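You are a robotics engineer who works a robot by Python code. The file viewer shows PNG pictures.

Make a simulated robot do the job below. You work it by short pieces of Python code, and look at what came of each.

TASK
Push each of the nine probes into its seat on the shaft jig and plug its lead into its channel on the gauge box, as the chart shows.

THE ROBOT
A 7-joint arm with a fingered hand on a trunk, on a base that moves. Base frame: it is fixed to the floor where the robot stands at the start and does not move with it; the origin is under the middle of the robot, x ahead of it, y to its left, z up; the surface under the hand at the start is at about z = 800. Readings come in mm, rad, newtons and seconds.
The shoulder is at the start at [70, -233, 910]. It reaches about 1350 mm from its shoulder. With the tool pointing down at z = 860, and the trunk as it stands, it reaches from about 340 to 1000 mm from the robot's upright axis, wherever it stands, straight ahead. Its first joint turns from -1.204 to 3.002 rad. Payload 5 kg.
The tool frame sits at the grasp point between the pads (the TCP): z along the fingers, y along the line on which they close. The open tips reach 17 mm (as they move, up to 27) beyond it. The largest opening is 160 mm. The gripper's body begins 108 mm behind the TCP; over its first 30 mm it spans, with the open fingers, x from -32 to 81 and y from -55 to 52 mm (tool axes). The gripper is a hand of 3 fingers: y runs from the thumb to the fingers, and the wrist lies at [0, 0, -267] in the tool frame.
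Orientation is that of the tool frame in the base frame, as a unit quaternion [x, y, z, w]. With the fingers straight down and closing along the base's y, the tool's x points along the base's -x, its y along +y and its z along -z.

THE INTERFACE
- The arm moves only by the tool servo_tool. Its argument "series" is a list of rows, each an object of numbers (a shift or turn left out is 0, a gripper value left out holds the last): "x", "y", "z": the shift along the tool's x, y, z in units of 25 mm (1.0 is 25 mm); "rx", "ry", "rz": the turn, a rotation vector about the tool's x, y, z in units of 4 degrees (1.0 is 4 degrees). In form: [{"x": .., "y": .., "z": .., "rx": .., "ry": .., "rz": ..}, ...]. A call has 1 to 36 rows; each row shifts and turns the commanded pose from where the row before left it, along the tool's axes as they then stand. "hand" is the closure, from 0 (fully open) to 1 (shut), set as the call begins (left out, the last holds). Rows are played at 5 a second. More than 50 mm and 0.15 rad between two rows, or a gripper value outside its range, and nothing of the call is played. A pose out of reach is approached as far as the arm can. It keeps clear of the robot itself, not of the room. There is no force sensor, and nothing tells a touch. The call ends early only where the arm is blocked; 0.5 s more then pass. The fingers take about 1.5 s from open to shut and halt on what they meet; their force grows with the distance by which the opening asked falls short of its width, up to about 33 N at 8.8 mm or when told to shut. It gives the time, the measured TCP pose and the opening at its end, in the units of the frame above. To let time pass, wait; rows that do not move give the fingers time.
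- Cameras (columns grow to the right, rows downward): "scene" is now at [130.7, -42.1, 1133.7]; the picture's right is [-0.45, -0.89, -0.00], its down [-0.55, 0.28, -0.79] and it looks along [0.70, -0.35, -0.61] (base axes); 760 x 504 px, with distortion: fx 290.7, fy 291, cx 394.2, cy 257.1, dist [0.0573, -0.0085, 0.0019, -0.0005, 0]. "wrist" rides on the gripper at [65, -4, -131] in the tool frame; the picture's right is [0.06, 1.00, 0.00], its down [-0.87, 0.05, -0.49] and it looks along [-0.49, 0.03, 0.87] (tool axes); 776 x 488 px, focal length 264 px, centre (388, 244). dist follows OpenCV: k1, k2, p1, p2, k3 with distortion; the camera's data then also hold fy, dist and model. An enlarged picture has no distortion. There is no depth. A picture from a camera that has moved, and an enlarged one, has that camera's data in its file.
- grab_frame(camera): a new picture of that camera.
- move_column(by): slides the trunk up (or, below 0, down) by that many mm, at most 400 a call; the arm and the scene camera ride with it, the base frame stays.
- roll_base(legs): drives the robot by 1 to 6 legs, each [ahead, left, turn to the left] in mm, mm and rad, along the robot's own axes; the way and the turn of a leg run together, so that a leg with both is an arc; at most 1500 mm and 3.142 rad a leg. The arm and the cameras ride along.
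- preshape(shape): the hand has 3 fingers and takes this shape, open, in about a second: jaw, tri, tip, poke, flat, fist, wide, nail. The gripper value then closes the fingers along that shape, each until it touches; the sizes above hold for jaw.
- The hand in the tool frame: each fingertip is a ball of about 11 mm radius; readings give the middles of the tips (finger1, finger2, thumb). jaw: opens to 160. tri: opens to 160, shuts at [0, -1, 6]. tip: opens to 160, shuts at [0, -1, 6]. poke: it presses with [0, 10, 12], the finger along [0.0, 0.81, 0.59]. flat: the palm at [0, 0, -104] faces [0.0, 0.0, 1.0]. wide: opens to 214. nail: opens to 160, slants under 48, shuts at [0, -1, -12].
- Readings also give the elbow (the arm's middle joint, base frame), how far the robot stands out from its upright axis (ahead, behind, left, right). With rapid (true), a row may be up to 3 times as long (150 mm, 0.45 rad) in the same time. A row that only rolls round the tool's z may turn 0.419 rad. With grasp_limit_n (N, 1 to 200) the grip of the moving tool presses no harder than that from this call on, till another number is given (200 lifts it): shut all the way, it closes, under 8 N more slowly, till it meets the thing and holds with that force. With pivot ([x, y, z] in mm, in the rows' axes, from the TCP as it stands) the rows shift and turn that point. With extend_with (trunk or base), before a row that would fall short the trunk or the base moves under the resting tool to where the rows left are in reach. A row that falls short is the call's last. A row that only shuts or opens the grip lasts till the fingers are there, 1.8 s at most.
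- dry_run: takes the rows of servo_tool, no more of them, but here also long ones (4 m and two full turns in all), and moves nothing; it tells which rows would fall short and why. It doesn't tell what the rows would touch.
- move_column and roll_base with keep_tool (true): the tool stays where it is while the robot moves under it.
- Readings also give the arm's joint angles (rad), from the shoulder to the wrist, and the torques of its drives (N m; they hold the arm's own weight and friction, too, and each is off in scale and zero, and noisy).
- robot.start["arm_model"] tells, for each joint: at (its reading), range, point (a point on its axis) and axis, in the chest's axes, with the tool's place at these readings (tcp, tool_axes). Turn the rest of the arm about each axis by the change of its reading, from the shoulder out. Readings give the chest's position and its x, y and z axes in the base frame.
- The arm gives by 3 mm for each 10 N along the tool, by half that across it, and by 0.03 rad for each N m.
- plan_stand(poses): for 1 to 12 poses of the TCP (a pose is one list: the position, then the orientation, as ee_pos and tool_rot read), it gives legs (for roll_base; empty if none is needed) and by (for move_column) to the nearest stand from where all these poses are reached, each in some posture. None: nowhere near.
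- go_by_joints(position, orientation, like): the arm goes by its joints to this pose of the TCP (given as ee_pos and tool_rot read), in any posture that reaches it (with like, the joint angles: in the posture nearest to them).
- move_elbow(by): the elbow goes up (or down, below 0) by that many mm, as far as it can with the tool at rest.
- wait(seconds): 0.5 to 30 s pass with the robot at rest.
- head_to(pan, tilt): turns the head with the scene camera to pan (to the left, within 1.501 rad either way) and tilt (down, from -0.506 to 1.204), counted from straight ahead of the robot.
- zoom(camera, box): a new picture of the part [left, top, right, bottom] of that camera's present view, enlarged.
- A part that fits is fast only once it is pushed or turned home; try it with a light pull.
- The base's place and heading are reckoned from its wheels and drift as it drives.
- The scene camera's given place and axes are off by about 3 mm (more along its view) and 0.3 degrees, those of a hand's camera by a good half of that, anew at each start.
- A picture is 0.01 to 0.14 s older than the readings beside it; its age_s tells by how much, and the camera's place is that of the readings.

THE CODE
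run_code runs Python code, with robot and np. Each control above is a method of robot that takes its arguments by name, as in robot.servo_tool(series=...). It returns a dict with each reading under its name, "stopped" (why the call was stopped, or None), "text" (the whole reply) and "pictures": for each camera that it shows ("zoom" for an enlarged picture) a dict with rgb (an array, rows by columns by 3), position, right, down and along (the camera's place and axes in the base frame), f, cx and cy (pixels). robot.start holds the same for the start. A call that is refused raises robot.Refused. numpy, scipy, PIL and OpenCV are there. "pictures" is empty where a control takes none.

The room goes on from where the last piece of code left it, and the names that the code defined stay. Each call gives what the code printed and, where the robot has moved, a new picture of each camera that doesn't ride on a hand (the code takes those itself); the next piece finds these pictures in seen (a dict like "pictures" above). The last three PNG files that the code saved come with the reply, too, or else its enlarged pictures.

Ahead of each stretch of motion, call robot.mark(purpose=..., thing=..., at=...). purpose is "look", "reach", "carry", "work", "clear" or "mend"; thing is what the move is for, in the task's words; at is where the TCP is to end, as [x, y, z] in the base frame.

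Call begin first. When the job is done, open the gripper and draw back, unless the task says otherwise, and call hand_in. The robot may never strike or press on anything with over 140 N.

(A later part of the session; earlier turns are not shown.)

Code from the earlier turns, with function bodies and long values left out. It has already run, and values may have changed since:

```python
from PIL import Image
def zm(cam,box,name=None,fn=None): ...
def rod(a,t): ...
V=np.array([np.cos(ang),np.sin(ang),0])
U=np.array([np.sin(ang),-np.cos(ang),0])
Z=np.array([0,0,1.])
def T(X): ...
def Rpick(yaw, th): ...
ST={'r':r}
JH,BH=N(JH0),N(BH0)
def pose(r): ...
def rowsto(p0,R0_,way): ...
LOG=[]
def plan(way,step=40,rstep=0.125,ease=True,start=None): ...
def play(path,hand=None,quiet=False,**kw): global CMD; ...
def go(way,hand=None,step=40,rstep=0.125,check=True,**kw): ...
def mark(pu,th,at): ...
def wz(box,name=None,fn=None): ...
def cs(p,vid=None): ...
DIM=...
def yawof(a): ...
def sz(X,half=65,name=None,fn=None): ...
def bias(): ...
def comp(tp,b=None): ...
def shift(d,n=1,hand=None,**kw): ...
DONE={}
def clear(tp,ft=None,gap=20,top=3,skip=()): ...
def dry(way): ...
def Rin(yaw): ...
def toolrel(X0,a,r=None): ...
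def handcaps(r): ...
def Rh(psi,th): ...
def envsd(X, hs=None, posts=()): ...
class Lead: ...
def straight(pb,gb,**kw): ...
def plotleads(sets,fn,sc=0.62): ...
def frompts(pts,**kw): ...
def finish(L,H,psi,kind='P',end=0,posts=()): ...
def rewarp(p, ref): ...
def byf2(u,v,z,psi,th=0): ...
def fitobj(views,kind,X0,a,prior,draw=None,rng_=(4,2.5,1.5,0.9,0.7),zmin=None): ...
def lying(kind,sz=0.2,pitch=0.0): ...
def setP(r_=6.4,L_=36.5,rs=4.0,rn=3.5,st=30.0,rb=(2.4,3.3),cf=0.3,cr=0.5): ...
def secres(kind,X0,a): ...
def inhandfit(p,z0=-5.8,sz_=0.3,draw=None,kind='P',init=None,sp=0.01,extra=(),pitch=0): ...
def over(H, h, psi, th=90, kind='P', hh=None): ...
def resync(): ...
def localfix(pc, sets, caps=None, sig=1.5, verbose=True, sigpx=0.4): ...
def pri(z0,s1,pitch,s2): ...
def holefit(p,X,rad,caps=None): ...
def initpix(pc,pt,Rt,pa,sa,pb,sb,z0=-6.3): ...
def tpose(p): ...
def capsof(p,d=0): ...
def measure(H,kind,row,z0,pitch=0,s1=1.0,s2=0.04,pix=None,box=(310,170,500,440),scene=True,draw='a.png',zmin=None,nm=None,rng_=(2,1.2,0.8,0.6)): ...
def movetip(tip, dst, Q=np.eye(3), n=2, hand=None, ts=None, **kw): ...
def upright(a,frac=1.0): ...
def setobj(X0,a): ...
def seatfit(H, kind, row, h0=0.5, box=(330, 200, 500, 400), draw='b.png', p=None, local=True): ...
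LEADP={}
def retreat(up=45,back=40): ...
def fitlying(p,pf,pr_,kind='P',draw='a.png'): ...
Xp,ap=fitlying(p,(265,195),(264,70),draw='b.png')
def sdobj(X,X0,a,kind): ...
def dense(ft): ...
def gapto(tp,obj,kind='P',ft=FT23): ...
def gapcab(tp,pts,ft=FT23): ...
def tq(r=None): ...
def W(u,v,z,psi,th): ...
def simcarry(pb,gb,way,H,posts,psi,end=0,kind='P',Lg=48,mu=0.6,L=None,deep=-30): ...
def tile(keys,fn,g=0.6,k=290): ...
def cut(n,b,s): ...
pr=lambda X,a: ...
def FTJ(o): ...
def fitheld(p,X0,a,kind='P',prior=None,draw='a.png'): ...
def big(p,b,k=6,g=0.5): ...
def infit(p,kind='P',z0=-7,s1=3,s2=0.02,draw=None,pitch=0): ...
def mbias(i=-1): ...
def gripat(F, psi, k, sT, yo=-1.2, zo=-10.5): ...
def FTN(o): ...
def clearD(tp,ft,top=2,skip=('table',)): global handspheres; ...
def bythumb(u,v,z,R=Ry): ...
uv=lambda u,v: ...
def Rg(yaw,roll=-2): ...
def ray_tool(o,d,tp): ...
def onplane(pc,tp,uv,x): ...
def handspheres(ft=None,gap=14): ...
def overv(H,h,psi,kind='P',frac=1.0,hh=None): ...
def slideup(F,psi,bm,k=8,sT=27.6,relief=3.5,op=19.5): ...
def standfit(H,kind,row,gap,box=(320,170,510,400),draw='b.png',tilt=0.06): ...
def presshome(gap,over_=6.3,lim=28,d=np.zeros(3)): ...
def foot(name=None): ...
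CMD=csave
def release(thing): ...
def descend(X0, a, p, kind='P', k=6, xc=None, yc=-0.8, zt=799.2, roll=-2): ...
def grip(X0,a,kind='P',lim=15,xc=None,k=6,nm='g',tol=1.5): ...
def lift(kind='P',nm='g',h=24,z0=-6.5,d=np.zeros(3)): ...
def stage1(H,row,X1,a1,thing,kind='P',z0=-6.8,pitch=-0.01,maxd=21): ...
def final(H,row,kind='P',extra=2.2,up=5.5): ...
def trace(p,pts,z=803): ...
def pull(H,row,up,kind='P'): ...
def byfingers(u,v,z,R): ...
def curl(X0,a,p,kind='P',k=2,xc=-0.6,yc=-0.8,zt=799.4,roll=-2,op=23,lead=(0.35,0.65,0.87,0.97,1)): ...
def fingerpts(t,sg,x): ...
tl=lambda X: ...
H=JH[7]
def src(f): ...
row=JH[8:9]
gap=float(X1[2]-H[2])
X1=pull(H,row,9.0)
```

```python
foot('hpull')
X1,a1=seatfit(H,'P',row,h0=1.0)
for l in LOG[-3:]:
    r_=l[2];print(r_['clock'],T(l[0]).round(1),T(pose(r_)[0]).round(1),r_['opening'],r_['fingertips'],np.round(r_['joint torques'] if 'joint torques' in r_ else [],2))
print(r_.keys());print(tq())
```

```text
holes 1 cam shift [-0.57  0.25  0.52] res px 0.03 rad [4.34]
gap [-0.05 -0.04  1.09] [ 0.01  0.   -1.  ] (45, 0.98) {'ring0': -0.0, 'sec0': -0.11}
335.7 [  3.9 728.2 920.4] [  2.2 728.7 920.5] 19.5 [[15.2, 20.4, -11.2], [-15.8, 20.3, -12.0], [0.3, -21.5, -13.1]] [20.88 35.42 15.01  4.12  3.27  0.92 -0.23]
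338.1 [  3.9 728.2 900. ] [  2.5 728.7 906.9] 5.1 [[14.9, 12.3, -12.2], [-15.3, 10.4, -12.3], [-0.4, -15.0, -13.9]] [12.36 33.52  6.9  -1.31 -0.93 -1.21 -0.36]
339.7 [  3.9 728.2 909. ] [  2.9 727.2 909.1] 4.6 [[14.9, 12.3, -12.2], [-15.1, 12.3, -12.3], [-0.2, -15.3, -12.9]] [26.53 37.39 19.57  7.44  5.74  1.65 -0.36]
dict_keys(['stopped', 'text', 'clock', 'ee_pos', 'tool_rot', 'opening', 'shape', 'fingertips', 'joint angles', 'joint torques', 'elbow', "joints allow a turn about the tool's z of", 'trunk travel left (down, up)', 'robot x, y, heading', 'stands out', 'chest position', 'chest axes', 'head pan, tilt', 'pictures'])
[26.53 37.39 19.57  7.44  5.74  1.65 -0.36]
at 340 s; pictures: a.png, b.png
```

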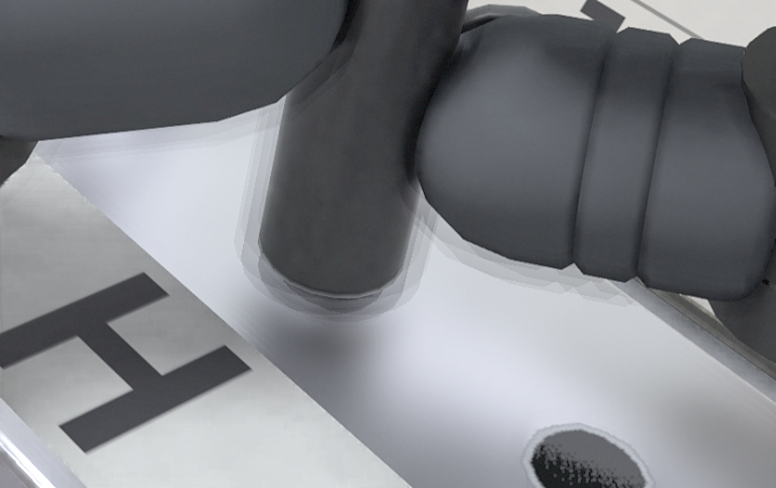

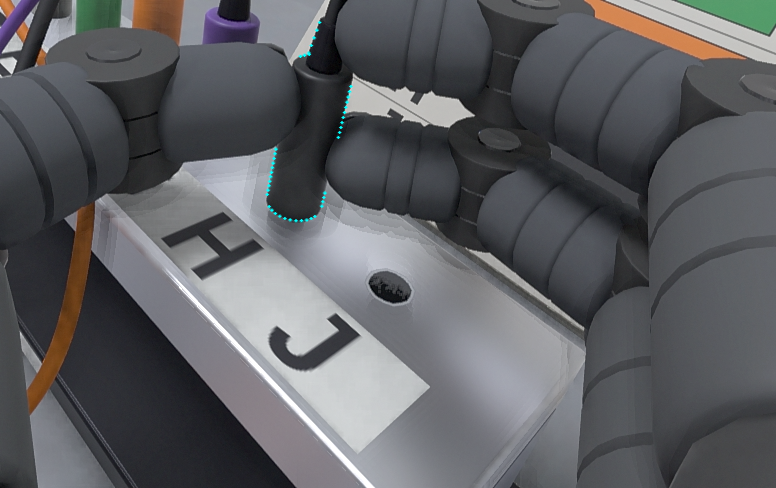

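```python
for i,l in enumerate(LOG):
    r_=l[2];t=T(pose(r_)[0]);c=T(l[0])
    if abs(l[1][2,2])<0.3 and t[2]<925 and t[1]>700:
        print(i,r_['clock'],'cmd',c.round(1),'err',(t-c).round(1),'op',r_['opening'],np.round(r_['joint torques'],1).tolist())
```

```text
51 117.4 cmd [-205.2  729.4  907.2] err [0.1 1.8 1.1] op 9.1 [18.6, 27.1, 12.9, 10.1, 2.2, 0.8, -0.2]
52 118.7 cmd [-204.5  728.6  905. ] err [-1.3  3.9  0.3] op 8.5 [18.2, 25.7, 13.0, 9.7, 2.3, 0.8, -0.2]
53 120.2 cmd [-204.5  728.6  901. ] err [-0.6  2.6  1.4] op 5.5 [16.6, 27.2, 11.6, 8.4, 1.5, 0.1, -0.3]
54 121.7 cmd [-206.1  730.5  922. ] err [-0.6  3.6 -0.5] op 20.1 [19.0, 26.7, 13.9, 10.4, 2.7, 1.5, -0.3]
55 122.4 cmd [-206.9  729.8  922.8] err [-0.1  4.3 -1.5] op 12.2 [19.7, 27.4, 14.4, 10.7, 2.7, 1.4, -0.2]
56 124.0 cmd [-206.9  729.8  903.8] err [-0.5  3.3  2.6] op 6.6 [14.5, 26.0, 9.4, 6.8, 0.8, -0.0, -0.4]
57 125.3 cmd [-206.9  729.8  899.3] err [-0.7  4.   2.8] op 5.7 [14.8, 27.0, 8.7, 6.1, 0.6, -0.4, -0.2]
58 126.6 cmd [-206.9  729.8  906.3] err [-0.8  2.6 -1.4] op 5.2 [24.1, 25.5, 17.7, 16.7, 4.8, 3.1, -0.2]
83 177.5 cmd [-174.3  727.   907.8] err [-1.6  2.6  4.4] op 4.9 [19.6, 27.2, 11.6, 6.0, 1.4, 0.3, -0.3]
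84 178.8 cmd [-176.6  729.3  919.6] err [-1.1  1.4  1.4] op 19.7 [21.6, 27.8, 14.5, 8.3, 3.0, 1.3, -0.3]
85 181.1 cmd [-176.6  729.3  901.4] err [-1.5  2.1  4.3] op 4.6 [17.2, 28.6, 10.2, 2.7, 0.8, -0.7, -0.4]
86 181.4 cmd [-176.6  729.3  899.2] err [-1.5  2.1  6.3] op 4.6 [14.9, 28.1, 8.6, 1.4, -0.2, -1.5, -0.4]
87 182.3 cmd [-176.6  729.3  906.2] err [-1.5  2.  -1. ] op 3.6 [23.1, 25.9, 15.3, 9.9, 3.2, 1.6, -0.4]
99 208.0 cmd [-141.   724.4  915.8] err [-1.6  2.2  1.8] op 3.9 [22.5, 24.8, 11.0, 5.4, 2.2, 0.6, -0.3]
100 208.6 cmd [-141.   724.4  913.6] err [-0.3  3.2 -0.4] op 3.6 [21.4, 24.0, 10.4, 5.5, 2.0, 0.6, -0.2]
101 210.0 cmd [-143.5  727.5  923.9] err [-1.1  3.1  0.7] op 18.6 [23.8, 24.5, 13.3, 5.2, 3.4, 1.0, -0.3]
102 212.0 cmd [-144.4  728.4  901. ] err [-0.7  2.   4.3] op 4.2 [20.3, 22.3, 8.9, 2.4, 0.7, -0.3, -0.3]
103 212.8 cmd [-144.4  728.4  897.4] err [-0.9  3.1  4.9] op 3.9 [18.1, 21.8, 6.0, 0.7, -1.1, -0.7, -0.3]
104 213.8 cmd [-144.4  728.4  904.9] err [-1.4  1.1 -2.2] op 3.2 [27.6, 21.4, 16.2, 8.8, 5.0, 2.2, -0.3]
105 215.3 cmd [-117.   699.2  924.9] err [-2.   2.2 -0.5] op 22.8 [22.4, 25.9, 13.4, 5.7, 3.6, 1.0, -0.2]
112 236.6 cmd [-111.7  725.6  906.7] err [-2.   0.5  1. ] op 4.2 [18.6, 26.3, 9.5, 3.6, 1.2, 0.4, -0.3]
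113 238.5 cmd [-114.5  728.6  918.8] err [-1.5  1.2  0.6] op 18.2 [23.7, 27.0, 13.4, 5.7, 3.3, 0.9, -0.3]
114 240.4 cmd [-115.1  729.2  899.5] err [-1.8  2.7  3.6] op 5.5 [19.6, 24.6, 9.2, 1.8, 0.9, -0.1, -0.3]
115 241.0 cmd [-115.1  729.2  897.3] err [-1.7  3.1  5.4] op 5.5 [17.3, 24.9, 7.9, -1.0, -0.7, -1.3, -0.3]
116 242.0 cmd [-115.1  729.2  905. ] err [ 0.3  2.5 -2. ] op 4.6 [27.1, 26.6, 17.1, 6.1, 5.3, 1.4, -0.2]
117 243.5 cmd [-87.2 700.5 925. ] err [-0.8  2.1 -1.4] op 23.0 [21.1, 28.6, 13.3, 5.0, 3.5, 1.0, -0.2]
124 260.1 cmd [-81.2 725.9 908. ] err [0.1 0.4 1.8] op 2.9 [18.5, 31.9, 12.1, 3.9, 2.0, 0.0, -0.4]
125 261.4 cmd [-85.2 729.4 920.7] err [-1.5  2.  -0.7] op 18.8 [22.2, 31.5, 14.0, 6.2, 3.4, 0.9, -0.2]
126 263.7 cmd [-85.2 729.4 899.3] err [-1.6  2.5  7.3] op 4.3 [15.3, 31.0, 7.7, -0.8, -0.4, -1.3, -0.4]
127 264.6 cmd [-85.2 729.4 908.6] err [-0.5  2.1 -1.2] op 3.6 [25.6, 32.3, 19.2, 7.7, 5.8, 1.6, -0.3]
136 285.1 cmd [-53.5 725.8 909.5] err [-0.6  2.   1.6] op 3.4 [18.2, 30.4, 11.2, 3.2, 1.3, 0.1, -0.2]
137 286.3 cmd [-56.6 728.4 922.3] err [-0.1  1.4 -1.1] op 19.5 [21.1, 32.5, 14.8, 5.5, 3.3, 1.1, -0.3]
138 288.2 cmd [-56.  728.9 899.6] err [-2.1  1.1  4.8] op 6.3 [13.9, 31.1, 7.8, -2.7, -1.0, -2.0, -0.4]
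139 289.1 cmd [-56.  728.9 907.4] err [-0.5  0.9 -1.9] op 5.8 [24.1, 32.9, 17.6, 5.7, 4.6, 1.0, -0.4]
147 306.1 cmd [-23.1 723.3 908.1] err [-0.   0.4  2.4] op 3.4 [17.2, 33.5, 11.2, 4.1, 1.8, 0.6, -0.3]
148 307.3 cmd [-25.8 727.2 920.3] err [-0.6  1.3  0.7] op 18.5 [20.2, 34.7, 14.9, 4.5, 3.4, 1.0, -0.3]
149 310.0 cmd [-25.8 727.2 899.1] err [-2.3  1.5  5.3] op 4.3 [11.2, 32.5, 4.2, -2.5, -1.9, -1.6, -0.4]
150 310.9 cmd [-25.8 727.2 905.9] err [-0.1  2.3 -0.7] op 3.6 [20.3, 34.4, 14.0, 2.6, 3.0, 0.1, -0.4]
151 312.1 cmd [-25.8 727.2 908.1] err [-0.5  0.5 -0.7] op 3.4 [26.7, 33.4, 20.2, 8.4, 5.7, 2.0, -0.3]
161 334.5 cmd [  7.3 725.5 908.2] err [-0.3  0.3  2.6] op 3.5 [16.0, 33.5, 10.3, 3.2, 0.9, 0.6, -0.3]
162 335.7 cmd [  3.9 728.2 920.4] err [-1.7  0.5  0.1] op 19.5 [20.9, 35.4, 15.0, 4.1, 3.3, 0.9, -0.2]
163 338.1 cmd [  3.9 728.2 900. ] err [-1.4  0.5  6.9] op 5.1 [12.4, 33.5, 6.9, -1.3, -0.9, -1.2, -0.4]
164 339.7 cmd [  3.9 728.2 909. ] err [-1.  -0.9  0.1] op 4.6 [26.5, 37.4, 19.6, 7.4, 5.7, 1.6, -0.4]
at 340 s; pictures: none, as the robot has not moved
```

```python
am=robot.start['arm_model'];print(type(am),am if len(str(am))<2500 else str(am)[:2500])
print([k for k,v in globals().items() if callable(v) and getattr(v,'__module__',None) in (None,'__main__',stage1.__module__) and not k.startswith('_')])
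```

```text
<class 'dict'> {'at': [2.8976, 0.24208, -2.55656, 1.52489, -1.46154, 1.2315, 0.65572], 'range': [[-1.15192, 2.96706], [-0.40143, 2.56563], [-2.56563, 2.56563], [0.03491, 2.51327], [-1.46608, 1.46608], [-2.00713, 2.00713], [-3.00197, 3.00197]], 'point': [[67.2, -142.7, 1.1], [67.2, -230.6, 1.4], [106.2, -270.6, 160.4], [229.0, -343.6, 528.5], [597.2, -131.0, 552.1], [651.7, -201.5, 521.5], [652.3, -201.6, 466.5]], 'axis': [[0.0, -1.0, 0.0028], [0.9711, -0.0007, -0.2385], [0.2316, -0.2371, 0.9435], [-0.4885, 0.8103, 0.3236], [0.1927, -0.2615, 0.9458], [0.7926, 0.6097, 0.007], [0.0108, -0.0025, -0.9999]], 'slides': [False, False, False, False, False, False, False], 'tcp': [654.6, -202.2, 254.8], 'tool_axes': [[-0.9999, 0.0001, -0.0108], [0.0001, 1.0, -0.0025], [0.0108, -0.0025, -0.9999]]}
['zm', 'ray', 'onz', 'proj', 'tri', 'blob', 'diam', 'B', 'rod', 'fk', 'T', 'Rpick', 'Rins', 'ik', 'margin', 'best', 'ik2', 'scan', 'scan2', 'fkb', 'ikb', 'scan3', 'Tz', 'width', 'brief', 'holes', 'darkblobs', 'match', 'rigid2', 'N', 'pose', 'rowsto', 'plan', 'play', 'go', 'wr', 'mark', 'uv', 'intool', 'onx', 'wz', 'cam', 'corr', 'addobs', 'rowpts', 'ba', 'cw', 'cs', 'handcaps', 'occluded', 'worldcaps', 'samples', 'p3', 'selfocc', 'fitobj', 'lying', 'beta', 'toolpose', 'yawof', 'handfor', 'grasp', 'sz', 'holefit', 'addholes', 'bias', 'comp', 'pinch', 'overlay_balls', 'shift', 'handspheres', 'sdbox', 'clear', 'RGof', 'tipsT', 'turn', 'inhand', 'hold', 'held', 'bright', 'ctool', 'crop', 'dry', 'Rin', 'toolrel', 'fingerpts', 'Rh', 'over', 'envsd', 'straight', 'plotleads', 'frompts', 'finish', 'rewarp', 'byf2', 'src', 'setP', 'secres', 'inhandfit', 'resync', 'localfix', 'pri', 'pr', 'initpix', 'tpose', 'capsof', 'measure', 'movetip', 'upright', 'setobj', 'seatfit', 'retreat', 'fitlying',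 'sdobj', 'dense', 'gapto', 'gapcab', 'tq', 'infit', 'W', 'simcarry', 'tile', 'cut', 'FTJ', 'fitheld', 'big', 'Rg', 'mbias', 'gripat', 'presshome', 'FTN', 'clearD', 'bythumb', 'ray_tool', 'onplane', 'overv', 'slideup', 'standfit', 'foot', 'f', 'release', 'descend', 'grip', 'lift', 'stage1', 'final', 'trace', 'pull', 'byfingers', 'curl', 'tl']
at 340 s; pictures: none, as the robot has not moved
```

```python
def jacT(r_):
    q=np.array(r_['joint angles']);Rm=np.eye(3);t=np.zeros(3);ax=[];pt=[]
    for i in range(7):
        a=Rm@np.array(am['axis'][i]);p_=Rm@np.array(am['point'][i])+t;ax.append(a);pt.append(p_)
        Q=rod(a,q[i]-am['at'][i]);Rm=Q@Rm;t=Q@(t-p_)+p_
    tcp=Rm@np.array(am['tcp'])+t;C=np.array(r_['chest axes']).T
    return np.array([np.r_[C@np.cross(a,tcp-p_)/1000,C@a] for a,p_ in zip(ax,pt)])
def force(r1,r0,sm=0.1):
    J=jacT(r1);dt=np.array(r1['joint torques'])-np.array(r0['joint torques']);w=1/np.array([0.9,0.9,0.7,0.7,0.25,0.2,0.08])
    A=np.vstack([J*w[:,None],np.c_[np.zeros((3,3)),np.eye(3)/sm]]);x=np.linalg.lstsq(A,np.r_[dt*w,0,0,0],rcond=None)[0]
    return T(x[:3]).round(1),T(x[3:]).round(2),(J@x-dt).round(1)
for ref,ids in((54,(51,52,53,56,57,58)),(84,(83,85,86,87)),(101,(99,100,102,103,104)),(113,(112,114,115,116)),(125,(124,126,127)),(137,(136,138,139)),(148,(147,149,150,151)),(162,(161,163,164))):
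    for i in ids: print(ref,i,*force(LOG[i][2],LOG[ref][2]))
    print()
```

```text
54 51 [-0.7  1.6 -2.3] [-0.04  0.01 -0.01] [-0.3 -0.8  0.2 -0.9  0.1  0.2 -0. ]
54 52 [-1.4  2.4 -2.6] [-0.01  0.01 -0.02] [ 0.4  0.1  0.1 -0.5 -0.1  0.1 -0. ]
54 53 [-0.6  1.9 -5.4] [-0.02 -0.02 -0.01] [-0.1 -0.8  0.1 -0.9  0.1  0.2  0. ]
54 56 [-1.4  1.3 -7.9] [ 0.03 -0.04 -0.01] [-0.1 -0.1  0.4 -0.2 -0.1  0.1  0. ]
54 57 [-1.   1.8 -9.1] [-0.02 -0.    0.  ] [-0.9 -0.8  0.9 -0.3 -0.   0.1 -0. ]
54 58 [-1.2 -0.6  8.9] [-0.04  0.03 -0.04] [ 0.7  0.   0.2 -1.  -0.2  0.2 -0. ]

84 83 [-1.2  1.9 -5.8] [ 0.02 -0.04  0.01] [-0.9 -0.5  0.3  0.   0.1 -0.   0. ]
84 85 [ 0.8  2.7 -9.8] [ 0.04 -0.04  0.01] [-0.7 -0.2  0.3  0.2  0.  -0.   0. ]
84 86 [  0.1   3.8 -13.6] [ 0.07 -0.08  0.01] [-0.4 -0.3  0.1 -0.   0.1 -0.   0.1]
84 87 [-2.4  1.5  1.1] [ 0.07 -0.06 -0.01] [ 0.1 -0.  -0.  -0.1 -0.   0.   0.1]

101 99 [-0.6 -0.2 -3.1] [ 0.01 -0.05 -0.01] [-0.9 -0.9  0.4 -0.9  0.1  0.1  0. ]
101 100 [-1.1 -0.5 -3.8] [-0.04  0.03 -0.01] [-0.5 -0.5  0.3 -0.8  0.1  0.1 -0. ]
101 102 [-2.1  3.5 -9.3] [ 0.03 -0.03  0.01] [-0.8  0.   0.6  0.2 -0.  -0.   0. ]
101 103 [ -2.8   4.  -14.3] [ 0.01 -0.02  0.04] [-1.7 -0.3  0.8  0.5  0.1 -0.1  0. ]
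101 104 [-3.3  0.1  5.9] [ 0.01  0.   -0.01] [ 0.3  0.4  0.2  0.  -0.1  0.   0. ]

113 112 [-0.2 -0.9 -6.4] [ 0.01 -0.    0.01] [ 0.3  0.3 -0.3  0.5 -0.  -0.1  0. ]
113 114 [-1.2  2.4 -8.5] [ 0.03 -0.    0.03] [-0.3  0.8  0.3  1.4 -0.1 -0.2  0. ]
113 115 [ -0.8   5.7 -14.5] [ 0.03 -0.01  0.04] [-0.2  0.4 -0.2  1.2  0.1 -0.2  0. ]
113 116 [0.4 1.  5.3] [0.   0.03 0.  ] [ 0.8  0.9 -0.2  1.  -0.2 -0.1 -0. ]

125 124 [ 0.7  0.6 -5.4] [ 0.06 -0.07  0.  ] [ 0.5 -0.2 -0.7 -0.2  0.1 -0.   0.1]
125 126 [  0.8   3.5 -14.2] [ 0.07 -0.08  0.04] [-0.8 -0.  -0.1  0.8  0.2 -0.2  0.1]
125 127 [1.  0.2 6.9] [ 0.04 -0.02 -0.01] [ 1.5  0.7 -0.8  0.2 -0.1 -0.   0. ]

137 136 [-1.4  2.4 -7.1] [-0.01  0.02  0.01] [-0.6  0.1  0.4  0.3 -0.  -0.  -0. ]
137 138 [  1.    6.2 -17. ] [ 0.05 -0.05  0.03] [-0.9  0.   0.2  0.7  0.1 -0.1  0. ]
137 139 [0.6 2.  3.1] [ 0.05 -0.04 -0.01] [ 0.4  0.3  0.1  0.1 -0.1  0.   0. ]

148 147 [-1.2 -0.2 -5. ] [-0.   -0.01 -0.01] [-0.5 -0.5  0.5 -0.5  0.   0.1  0. ]
148 149 [  0.    3.3 -19. ] [ 0.03 -0.05  0.03] [-2.  -0.6  1.1  0.2  0.1 -0.1  0. ]
148 150 [ 0.6  2.9 -3. ] [ 0.06 -0.05 -0.01] [-0.4  0.2  0.6  0.1 -0.1  0.   0. ]
148 151 [-2.6  2.2  8. ] [ 0.    0.   -0.01] [ 0.3  0.  -0.1 -0.2 -0.   0.   0. ]

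162 161 [-1.7 -0.7 -7.1] [ 0.   -0.03  0.01] [-0.5 -0.6 -0.1 -0.3  0.2 -0.   0. ]
162 163 [  0.6   2.3 -15.4] [ 0.05 -0.06  0.01] [-0.7 -0.4  0.3 -0.   0.1 -0.   0.1]
162 164 [0.1 0.  8.3] [ 0.05 -0.06 -0.02] [ 0.1 -0.5  0.3 -0.8 -0.   0.1  0.1]
at 340 s; pictures: none, as the robot has not moved
```

```python
p0,R_=CMD;mark('work','lift black probe clear of the fit in seat H and press it home again',H+Z*28)
r=play([(p0+Z*z_,R_) for z_ in (5,12,19,24)],hand=1.0,grasp_limit_n=20);print(force(r,LOG[162][2]),r['fingertips'])
X1,a1=standfit(H,'P',row,26)
```

```text
t 341.4 T [  3.  727.1 932.5] err [-0.9 -1.  -0.5] erot [ 0.13  0.46 -0.37] open 4.0 q [0.41, 1.15, -1.23, 1.51, 0.55, 0.59, 2.57] trunk 57.0
(array([ 0.7, -1.2,  0.6]), array([ 0.05, -0.05, -0.02]), array([ 1. ,  0. , -0.5, -0.4, -0. ,  0.1,  0. ])) [[14.9, 12.3, -12.2], [-15.4, 12.0, -11.4], [-0.2, -15.3, -12.9]]
holes 1 cam shift [-0.84  0.39  0.64] res px 0.02 rad [4.42]
gap [-0.04 -0.18 25.59] axis [ 0.01  0.01 -1.  ] (102, 0.79) in tool at x=0 [  0.   -0.3 -10. ] sT 29.5 [-0.99 -0.13 -0.  ]
at 341 s; pictures: scene, b.png
```

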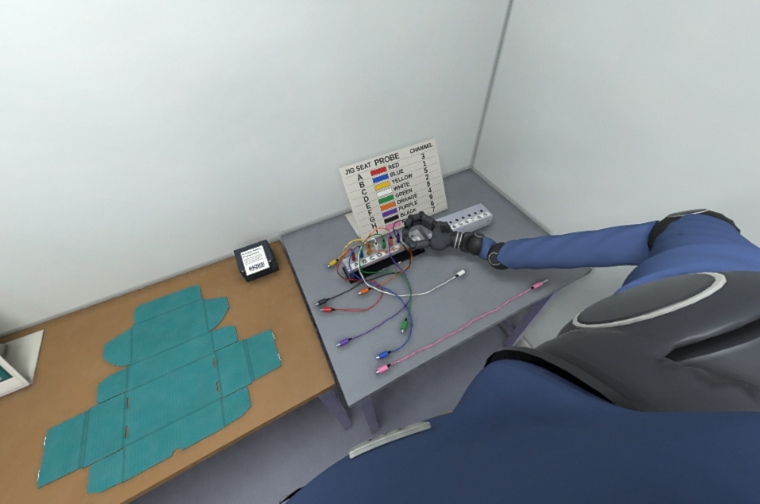

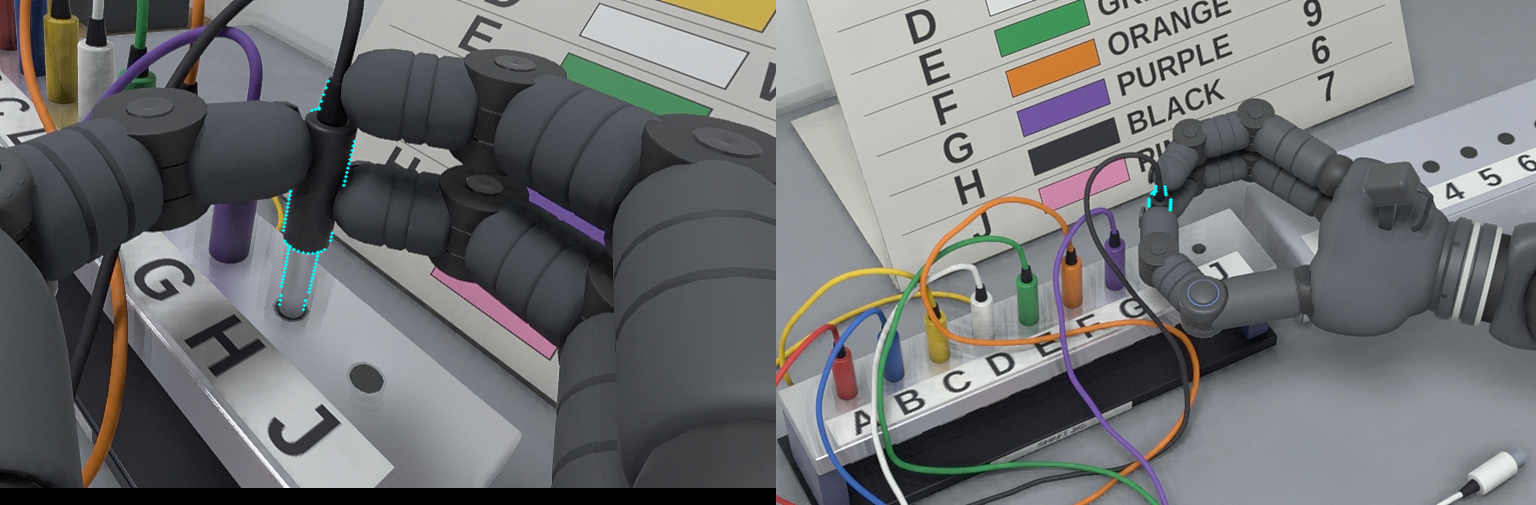

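```python
p0,R_=CMD;zt_=899.0;h_=p0[2]-zt_
r=play([(p0-Z*z_,R_) for z_ in (5,11,16.5,21.5,26,30,h_,h_)],hand=1.0,grasp_limit_n=200);F1=force(r,LOG[162][2]);print(F1,r['fingertips'])
X1,a1=seatfit(H,'P',row,h0=0.0);foot()
```

```text
t 343.1 T [  4.  729.4 906.6] err [0.1 1.2 7.6] erot [ 0.04  0.6  -0.37] open 3.7 q [0.42, 1.1, -1.25, 1.44, 0.58, 0.62, 2.58] trunk 57.0
(array([  0.7,   4.8, -21.8]), array([ 0.08, -0.08,  0.02]), array([-1.5,  0. ,  1. ,  0.6, -0. , -0.1,  0.1])) [[14.9, 12.3, -12.2], [-14.9, 11.0, -12.3], [0.1, -14.9, -13.6]]
holes 1 cam shift [-1.03  0.33  0.84] res px 0.04 rad [4.23]
gap [ 0.    0.01 -0.34] [ 0.  0. -1.] (41, 0.98) {'ring0': -0.0, 'sec0': -0.13}
at 343 s; pictures: scene, b.png, a.png
```

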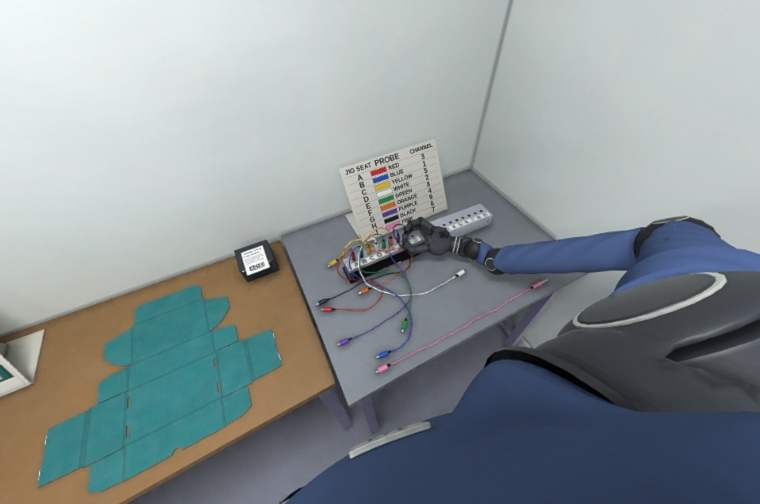

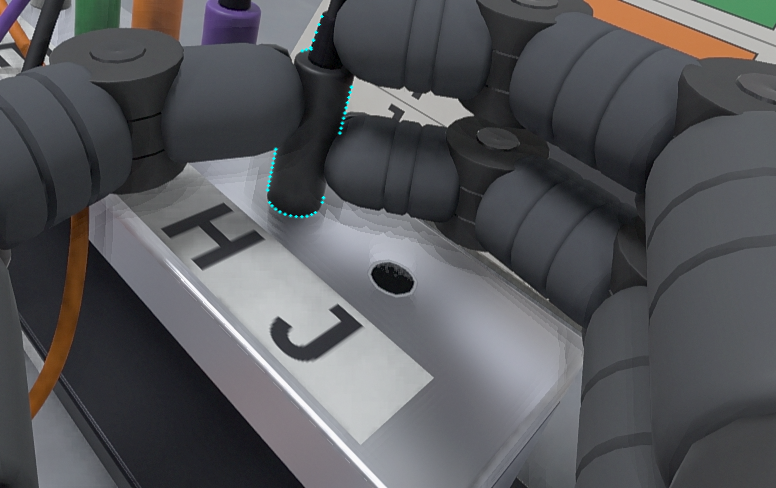

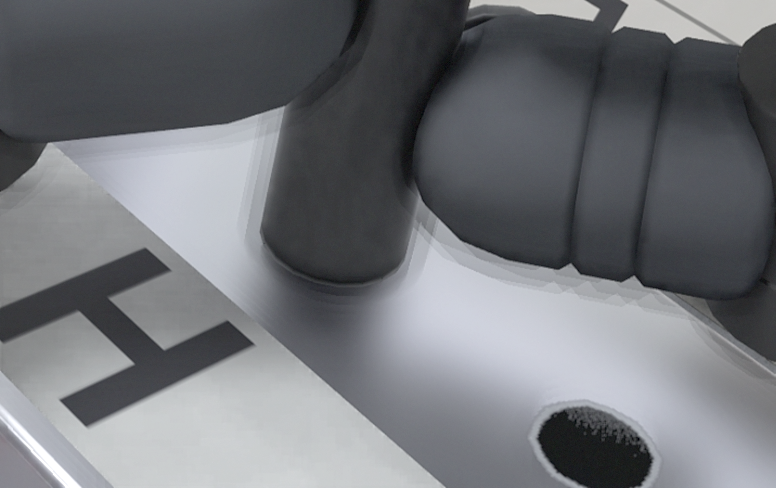

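```python
X1=pull(H,row,7.4);print(force(ST['r'],LOG[162][2]))
if X1[2]-H[2]<0.1:
    DONE['H']=(H.copy(),'P');r=release('black probe')
```

```text
t 344.0 T [  4.5 729.2 907.1] err [0.6 1.  0.7] erot [-0.13  0.58 -0.46] open 3.7 q [0.41, 1.11, -1.25, 1.46, 0.57, 0.62, 2.58] trunk 57.0
[18.19 34.82 12.62  1.79  2.11 -0.06 -0.38]
holes 1 cam shift [-0.52  0.11  0.37] res px 0.02 rad [4.28]
gap [ 0.02  0.02 -0.3 ] [ 0.  0. -1.] (44, 0.98) {'ring0': 0.01, 'ring1': -0.02, 'sec0': -0.14}
(array([ 0.7,  1.6, -5.3]), array([ 0.07, -0.06, -0.01]), array([ 0.1,  0.2,  0.2,  0. , -0.1,  0. ,  0.1]))
t 345.5 T [ 31.6 700.3 927.5] err [-0.2  0.8  1.1] erot [-0.01  0.37 -0.39] open 23.2 q [0.37, 1.18, -1.22, 1.51, 0.6, 0.63, 2.6] trunk 57.0
at 345 s; pictures: scene, 660_zoom.png
```

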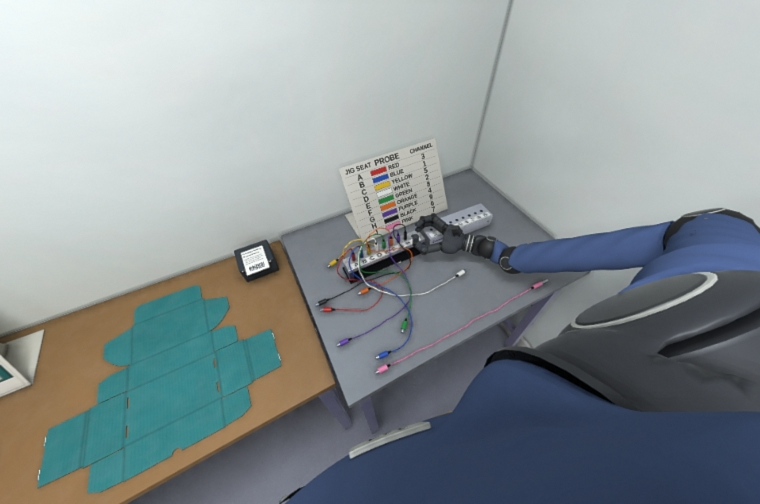

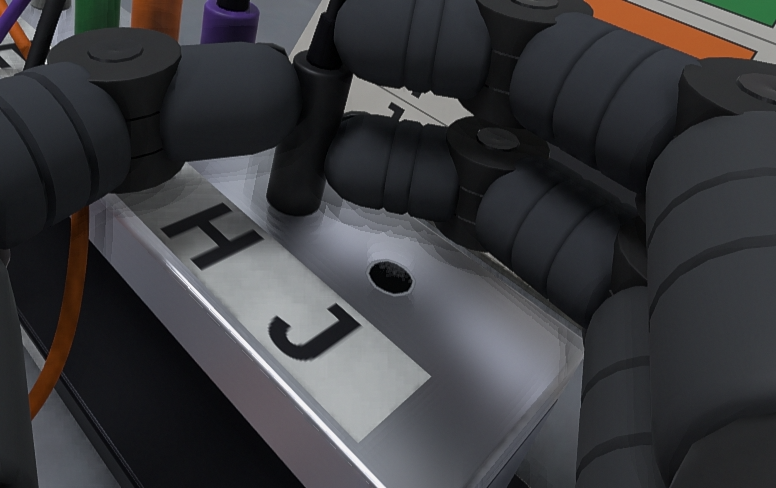

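```python
pg,Rg_=LOG[-2][0],LOG[-2][1]
zt_=Rg_[:,2].copy();zt_[2]=0;zt_/=np.linalg.norm(zt_)
pg=pg+Z*0.5
mark('work','try black probe in seat H with a light pull',pg)
r=play([(pg-zt_*30+Z*13,Rg_),(pg-zt_*14+Z*3,Rg_),(pg-zt_*4,Rg_),(pg,Rg_)]);r0=r
X1,a1=standfit(H,'P',row,0.0)
```

```text
t 346.5 T [  3.4 727.8 906.1] err [-0.5 -0.3 -0.8] erot [ 0.03  0.59 -0.21] open 23.2 q [0.42, 1.11, -1.25, 1.45, 0.58, 0.62, 2.58] trunk 57.0
holes 1 cam shift [-0.26  0.06  0.19] res px 0.01 rad [4.26]
no holes
gap [-0.01  0.05 -0.51] axis [ 0.01 -0.01 -1.  ] (129, 0.88) in tool at x=0 [ 0.   0.3 -9. ] sT 29.4 [-0.99 -0.15 -0.02]
at 347 s; pictures: scene, b.png
```

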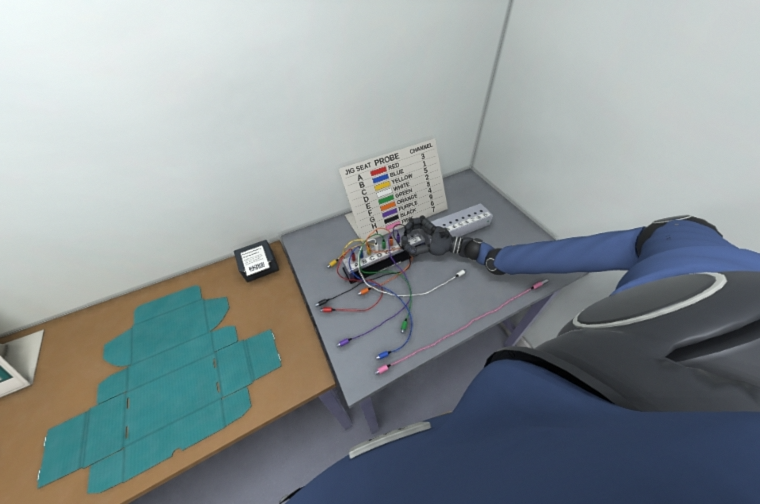

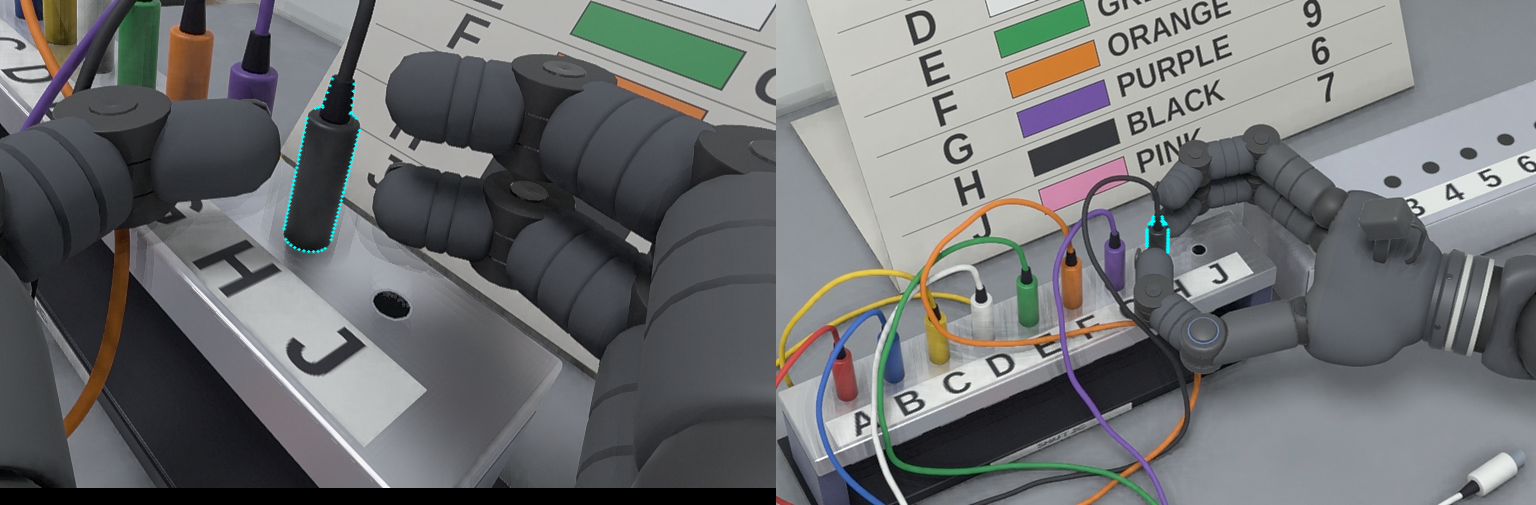

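```python
p0,R_=CMD
r=robot.servo_tool(series=[{}],hand=1.0,grasp_limit_n=4);ST['r']=r;print(r['opening'],r['fingertips'],force(r,r0))
r=play([(p0+Z*1.5,R_),(p0+Z*3.0,R_)],hand=1.0);print(force(r,LOG[162][2]),r['fingertips'])
X1,a1=seatfit(H,'P',row,h0=0.0,draw=None);foot()
```

```text
7.4 [[14.8, 13.7, -12.6], [-14.9, 13.0, -12.1], [0.9, -17.3, -12.8]] (array([-0. , -0.8,  0.1]), array([-0.01,  0.02,  0.01]), array([ 0.3,  0.3, -0.5,  0.4,  0. , -0.1, -0. ]))
t 348.3 T [  3.1 727.9 907.1] err [-0.8 -0.2 -2.8] erot [ 0.05  0.41 -0.21] open 7.4 q [0.42, 1.11, -1.25, 1.46, 0.58, 0.62, 2.58] trunk 57.0
(array([-0.6,  0.1,  4. ]), array([ 0.03, -0.04, -0.01]), array([ 0.2, -0.2, -0.1, -0.3,  0. ,  0. ,  0. ])) [[14.8, 13.7, -12.6], [-14.9, 13.0, -12.1], [0.9, -17.3, -12.8]]
holes 1 cam shift [-2.31 -0.25  0.85] res px 0.06 rad [4.25]
gap [-0.1  -0.08 -0.33] [ 0.01  0.01 -1.  ] (51, 0.94) {'ring0': 0.04, 'ring1': -0.19, 'sec0': -0.06}
at 348 s; pictures: scene, a.png
```

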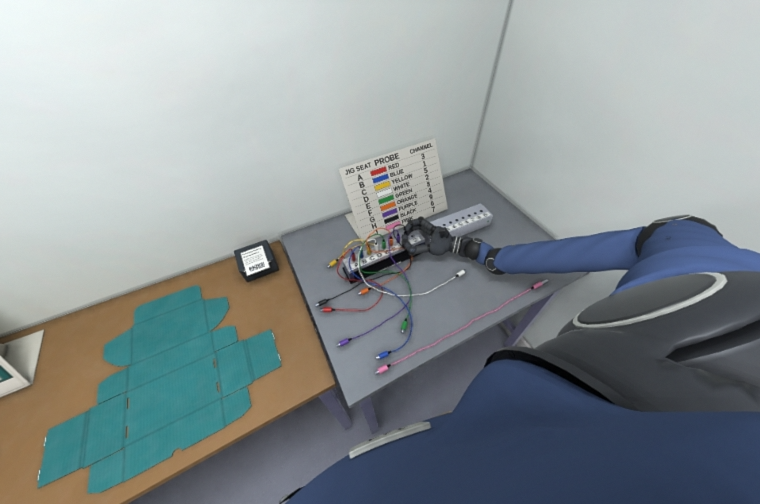

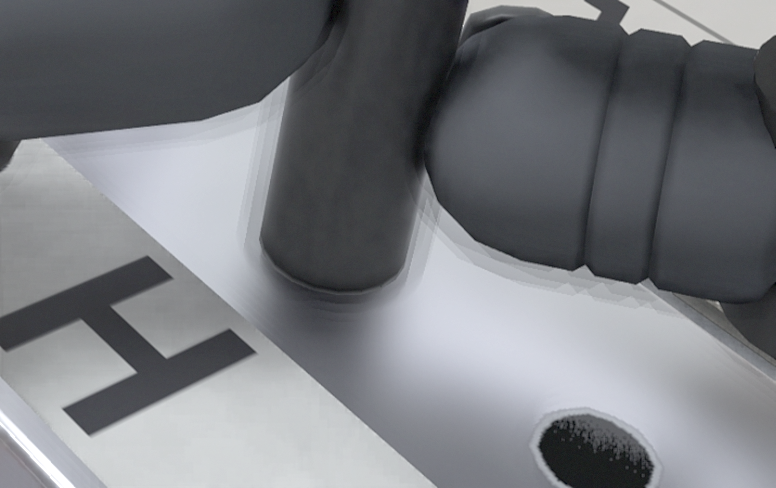

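```python
DONE['H']=(H.copy(),'P')
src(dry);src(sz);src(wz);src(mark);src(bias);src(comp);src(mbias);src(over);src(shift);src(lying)
sp=sz(Xp-ap*18,63)
Xq,aq,q=fitobj([(cs(sp,'s2'),[])],'P',Xp,ap,lying('P'),'a.png');print(T(Xq),T(aq),q)
Cp=Xq-aq*18.25;yw=yawof(aq)
w=retreat()
way=[W(75,650,955,-42,80),W(210,500,925,-22,42),(np.r_[(Cp+V*12-U*10)[:2],858],Rh(-1,4)),(np.r_[Cp[:2],828],Rg(yw+2))]
path=w+plan(way,start=w[-1]);print(len(path))
print(robot.dry_run(series=rowsto(CMD[0],CMD[1],path))['text'])
print([clear(x,FTN(23),top=1) for x in path])
```

```text
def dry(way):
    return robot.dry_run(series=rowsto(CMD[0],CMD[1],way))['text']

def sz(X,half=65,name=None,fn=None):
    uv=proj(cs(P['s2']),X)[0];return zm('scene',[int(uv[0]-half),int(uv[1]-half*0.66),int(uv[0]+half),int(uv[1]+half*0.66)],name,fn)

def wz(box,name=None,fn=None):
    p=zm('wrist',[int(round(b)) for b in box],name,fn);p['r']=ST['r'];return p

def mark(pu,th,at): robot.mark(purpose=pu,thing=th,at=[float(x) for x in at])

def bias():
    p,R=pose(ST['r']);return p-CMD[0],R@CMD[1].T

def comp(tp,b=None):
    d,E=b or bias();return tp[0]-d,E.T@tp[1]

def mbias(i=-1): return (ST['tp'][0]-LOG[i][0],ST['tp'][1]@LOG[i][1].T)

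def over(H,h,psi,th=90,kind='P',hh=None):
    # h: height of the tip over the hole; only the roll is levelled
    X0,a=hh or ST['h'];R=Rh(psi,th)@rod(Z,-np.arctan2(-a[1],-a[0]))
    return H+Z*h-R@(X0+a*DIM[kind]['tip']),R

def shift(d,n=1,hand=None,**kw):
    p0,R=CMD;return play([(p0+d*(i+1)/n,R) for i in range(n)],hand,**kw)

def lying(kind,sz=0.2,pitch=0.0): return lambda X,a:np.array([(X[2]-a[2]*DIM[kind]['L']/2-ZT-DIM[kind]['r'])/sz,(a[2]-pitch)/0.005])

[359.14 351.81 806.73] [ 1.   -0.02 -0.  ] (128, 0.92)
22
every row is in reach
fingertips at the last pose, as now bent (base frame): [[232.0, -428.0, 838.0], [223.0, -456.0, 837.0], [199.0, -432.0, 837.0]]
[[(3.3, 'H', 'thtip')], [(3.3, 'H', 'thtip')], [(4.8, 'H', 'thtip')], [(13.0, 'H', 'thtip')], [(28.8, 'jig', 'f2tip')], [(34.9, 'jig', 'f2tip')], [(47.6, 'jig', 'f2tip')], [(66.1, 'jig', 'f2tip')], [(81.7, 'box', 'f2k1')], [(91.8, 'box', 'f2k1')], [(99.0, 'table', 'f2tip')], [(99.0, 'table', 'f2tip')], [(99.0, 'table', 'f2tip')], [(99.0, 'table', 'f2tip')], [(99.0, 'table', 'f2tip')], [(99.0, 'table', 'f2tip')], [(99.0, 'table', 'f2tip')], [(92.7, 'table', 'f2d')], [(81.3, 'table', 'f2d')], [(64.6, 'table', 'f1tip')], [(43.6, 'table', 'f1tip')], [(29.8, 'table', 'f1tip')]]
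at 348 s; pictures: scene, a.png
```

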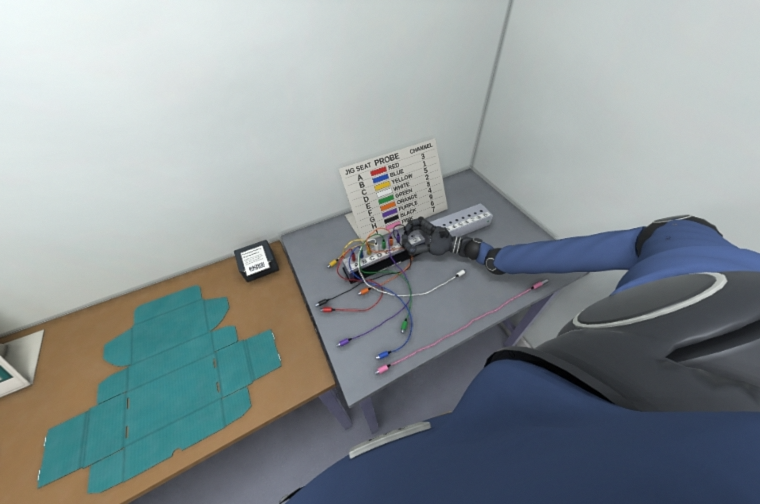

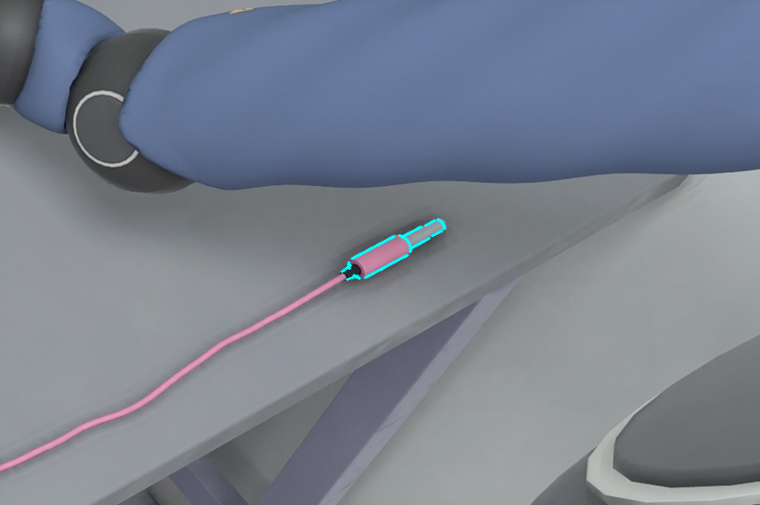

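```python
r=release('black probe')
mark('reach','pink probe',np.r_[Cp[:2],799.3])
r=go(way)
p=wz((290,130,520,330),'hov');Xq,aq=fitheld(p,Xq,aq)
```

```text
t 349.7 T [ 30.  701.8 929.3] err [-1.8  2.3 -0.6] erot [-0.01  0.37 -0.39] open 22.5 q [0.38, 1.18, -1.23, 1.51, 0.6, 0.63, 2.6] trunk 57.0
t 354.2 T [338.4 353.6 826.2] err [-2.4  1.5 -1.8] erot [ 0.04  0.51 -0.21] open 22.5 q [0.43, 1.64, -1.24, 1.8, -0.72, -0.1, 1.68] trunk 57.0
centre in tool [-3.09 -0.77 18.8 ] [-1.   -0.03 -0.01] tcp [337.1 352.8 825.5] (128, 0.99) {'ring0': 0.15, 'ring1': 0.01, 'ring2': -0.16, 'sec0': -0.05, 'sec1': -0.1, 'sec2': -0.03, 'sec3': -0.04}
at 354 s; pictures: scene, a.png
```

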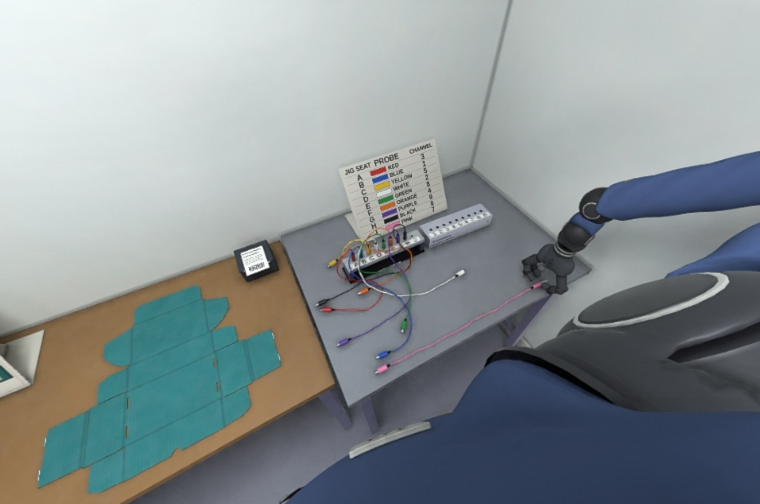

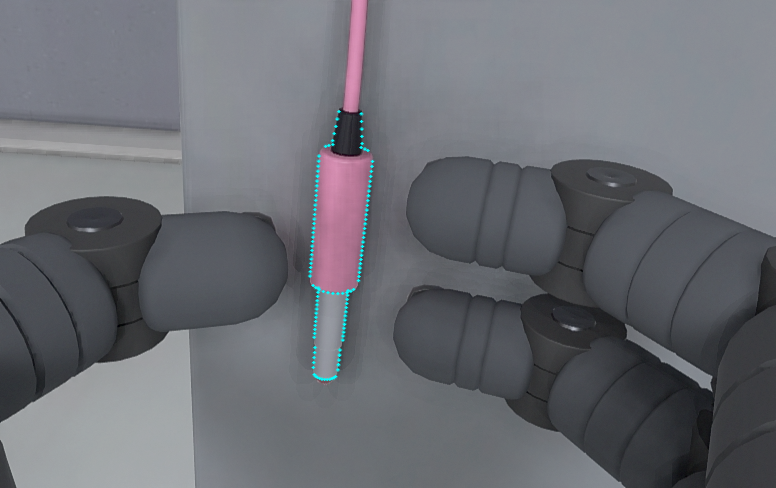

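```python
pa=zm('scene',[310,200,500,330],'all2');Image.fromarray(pa['rgb']).save('c.png')
r=descend(Xq,aq,p,k=2,xc=-0.6,zt=799.3)
Xq,aq=grip(Xq,aq,nm='pk',xc=-0.6)
mark('carry','pink probe to seat J',JH[8]+Z*50)
Xq,aq=lift(nm='pk')
```

```text
descend [  2.4   0.7 -26.6] [-0.1 -0.3  0.1]
t 355.3 T [339.8 353.3 799.1] err [-3.4  0.4 -2.3] erot [ 0.12  0.81 -0.3 ] open 22.5 q [0.41, 1.61, -1.25, 1.76, -0.7, -0.11, 1.66] trunk 57.0
centre in tool [-0.65 -0.68 -8.31] [-1.   -0.03 -0.01] tcp [339.5 352.7 798.3] (127, 0.94) {'ring0': 0.22, 'ring1': 0.21, 'ring2': -0.52, 'sec0': -0.07, 'sec1': -0.11, 'sec2': -0.05, 'sec3': -0.07}
t 357.0 T [339.8 354.6 797.7] err [-3.5  1.7 -3.2] erot [ 0.12  0.81 -0.3 ] open 7.0 q [0.41, 1.6, -1.25, 1.76, -0.7, -0.11, 1.66] trunk 57.0
[[15.1, 13.5, -11.7], [-14.8, 12.7, -12.4], [-0.5, -16.4, -13.8]] [ 9.19 46.46 12.02 -0.89  0.25  0.26 -0.26]
centre in tool [-1.43 -1.07 -8.17] [-1.   -0.   -0.01] tcp [339.2 352.5 798.7] (82, 0.98) {'ring0': 0.06, 'ring2': -0.02, 'sec0': 0.03, 'sec1': -0.05, 'sec2': 0.01, 'sec3': 0.1}
t 358.1 T [341.  354.6 821.8] err [-2.3  1.7 -3.1] erot [ 0.12  0.81 -0.3 ] open 6.8 q [0.42, 1.64, -1.24, 1.79, -0.72, -0.1, 1.67] trunk 57.0
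[[15.1, 13.5, -11.7], [-14.8, 12.7, -12.4], [-0.5, -16.4, -13.8]] [ 8.47 45.86 12.43 -0.98  0.02  0.35 -0.23]
centre in tool [-2.08 -0.72 -6.63] [-1.   -0.   -0.01] (82, 0.94) {'ring0': 0.05, 'ring2': 0.02, 'sec0': 0.07, 'sec1': -0.01, 'sec2': 0.01, 'sec3': 0.19} px [336.2 251.9]
at 358 s; pictures: scene, c.png, b.png, a.png
```

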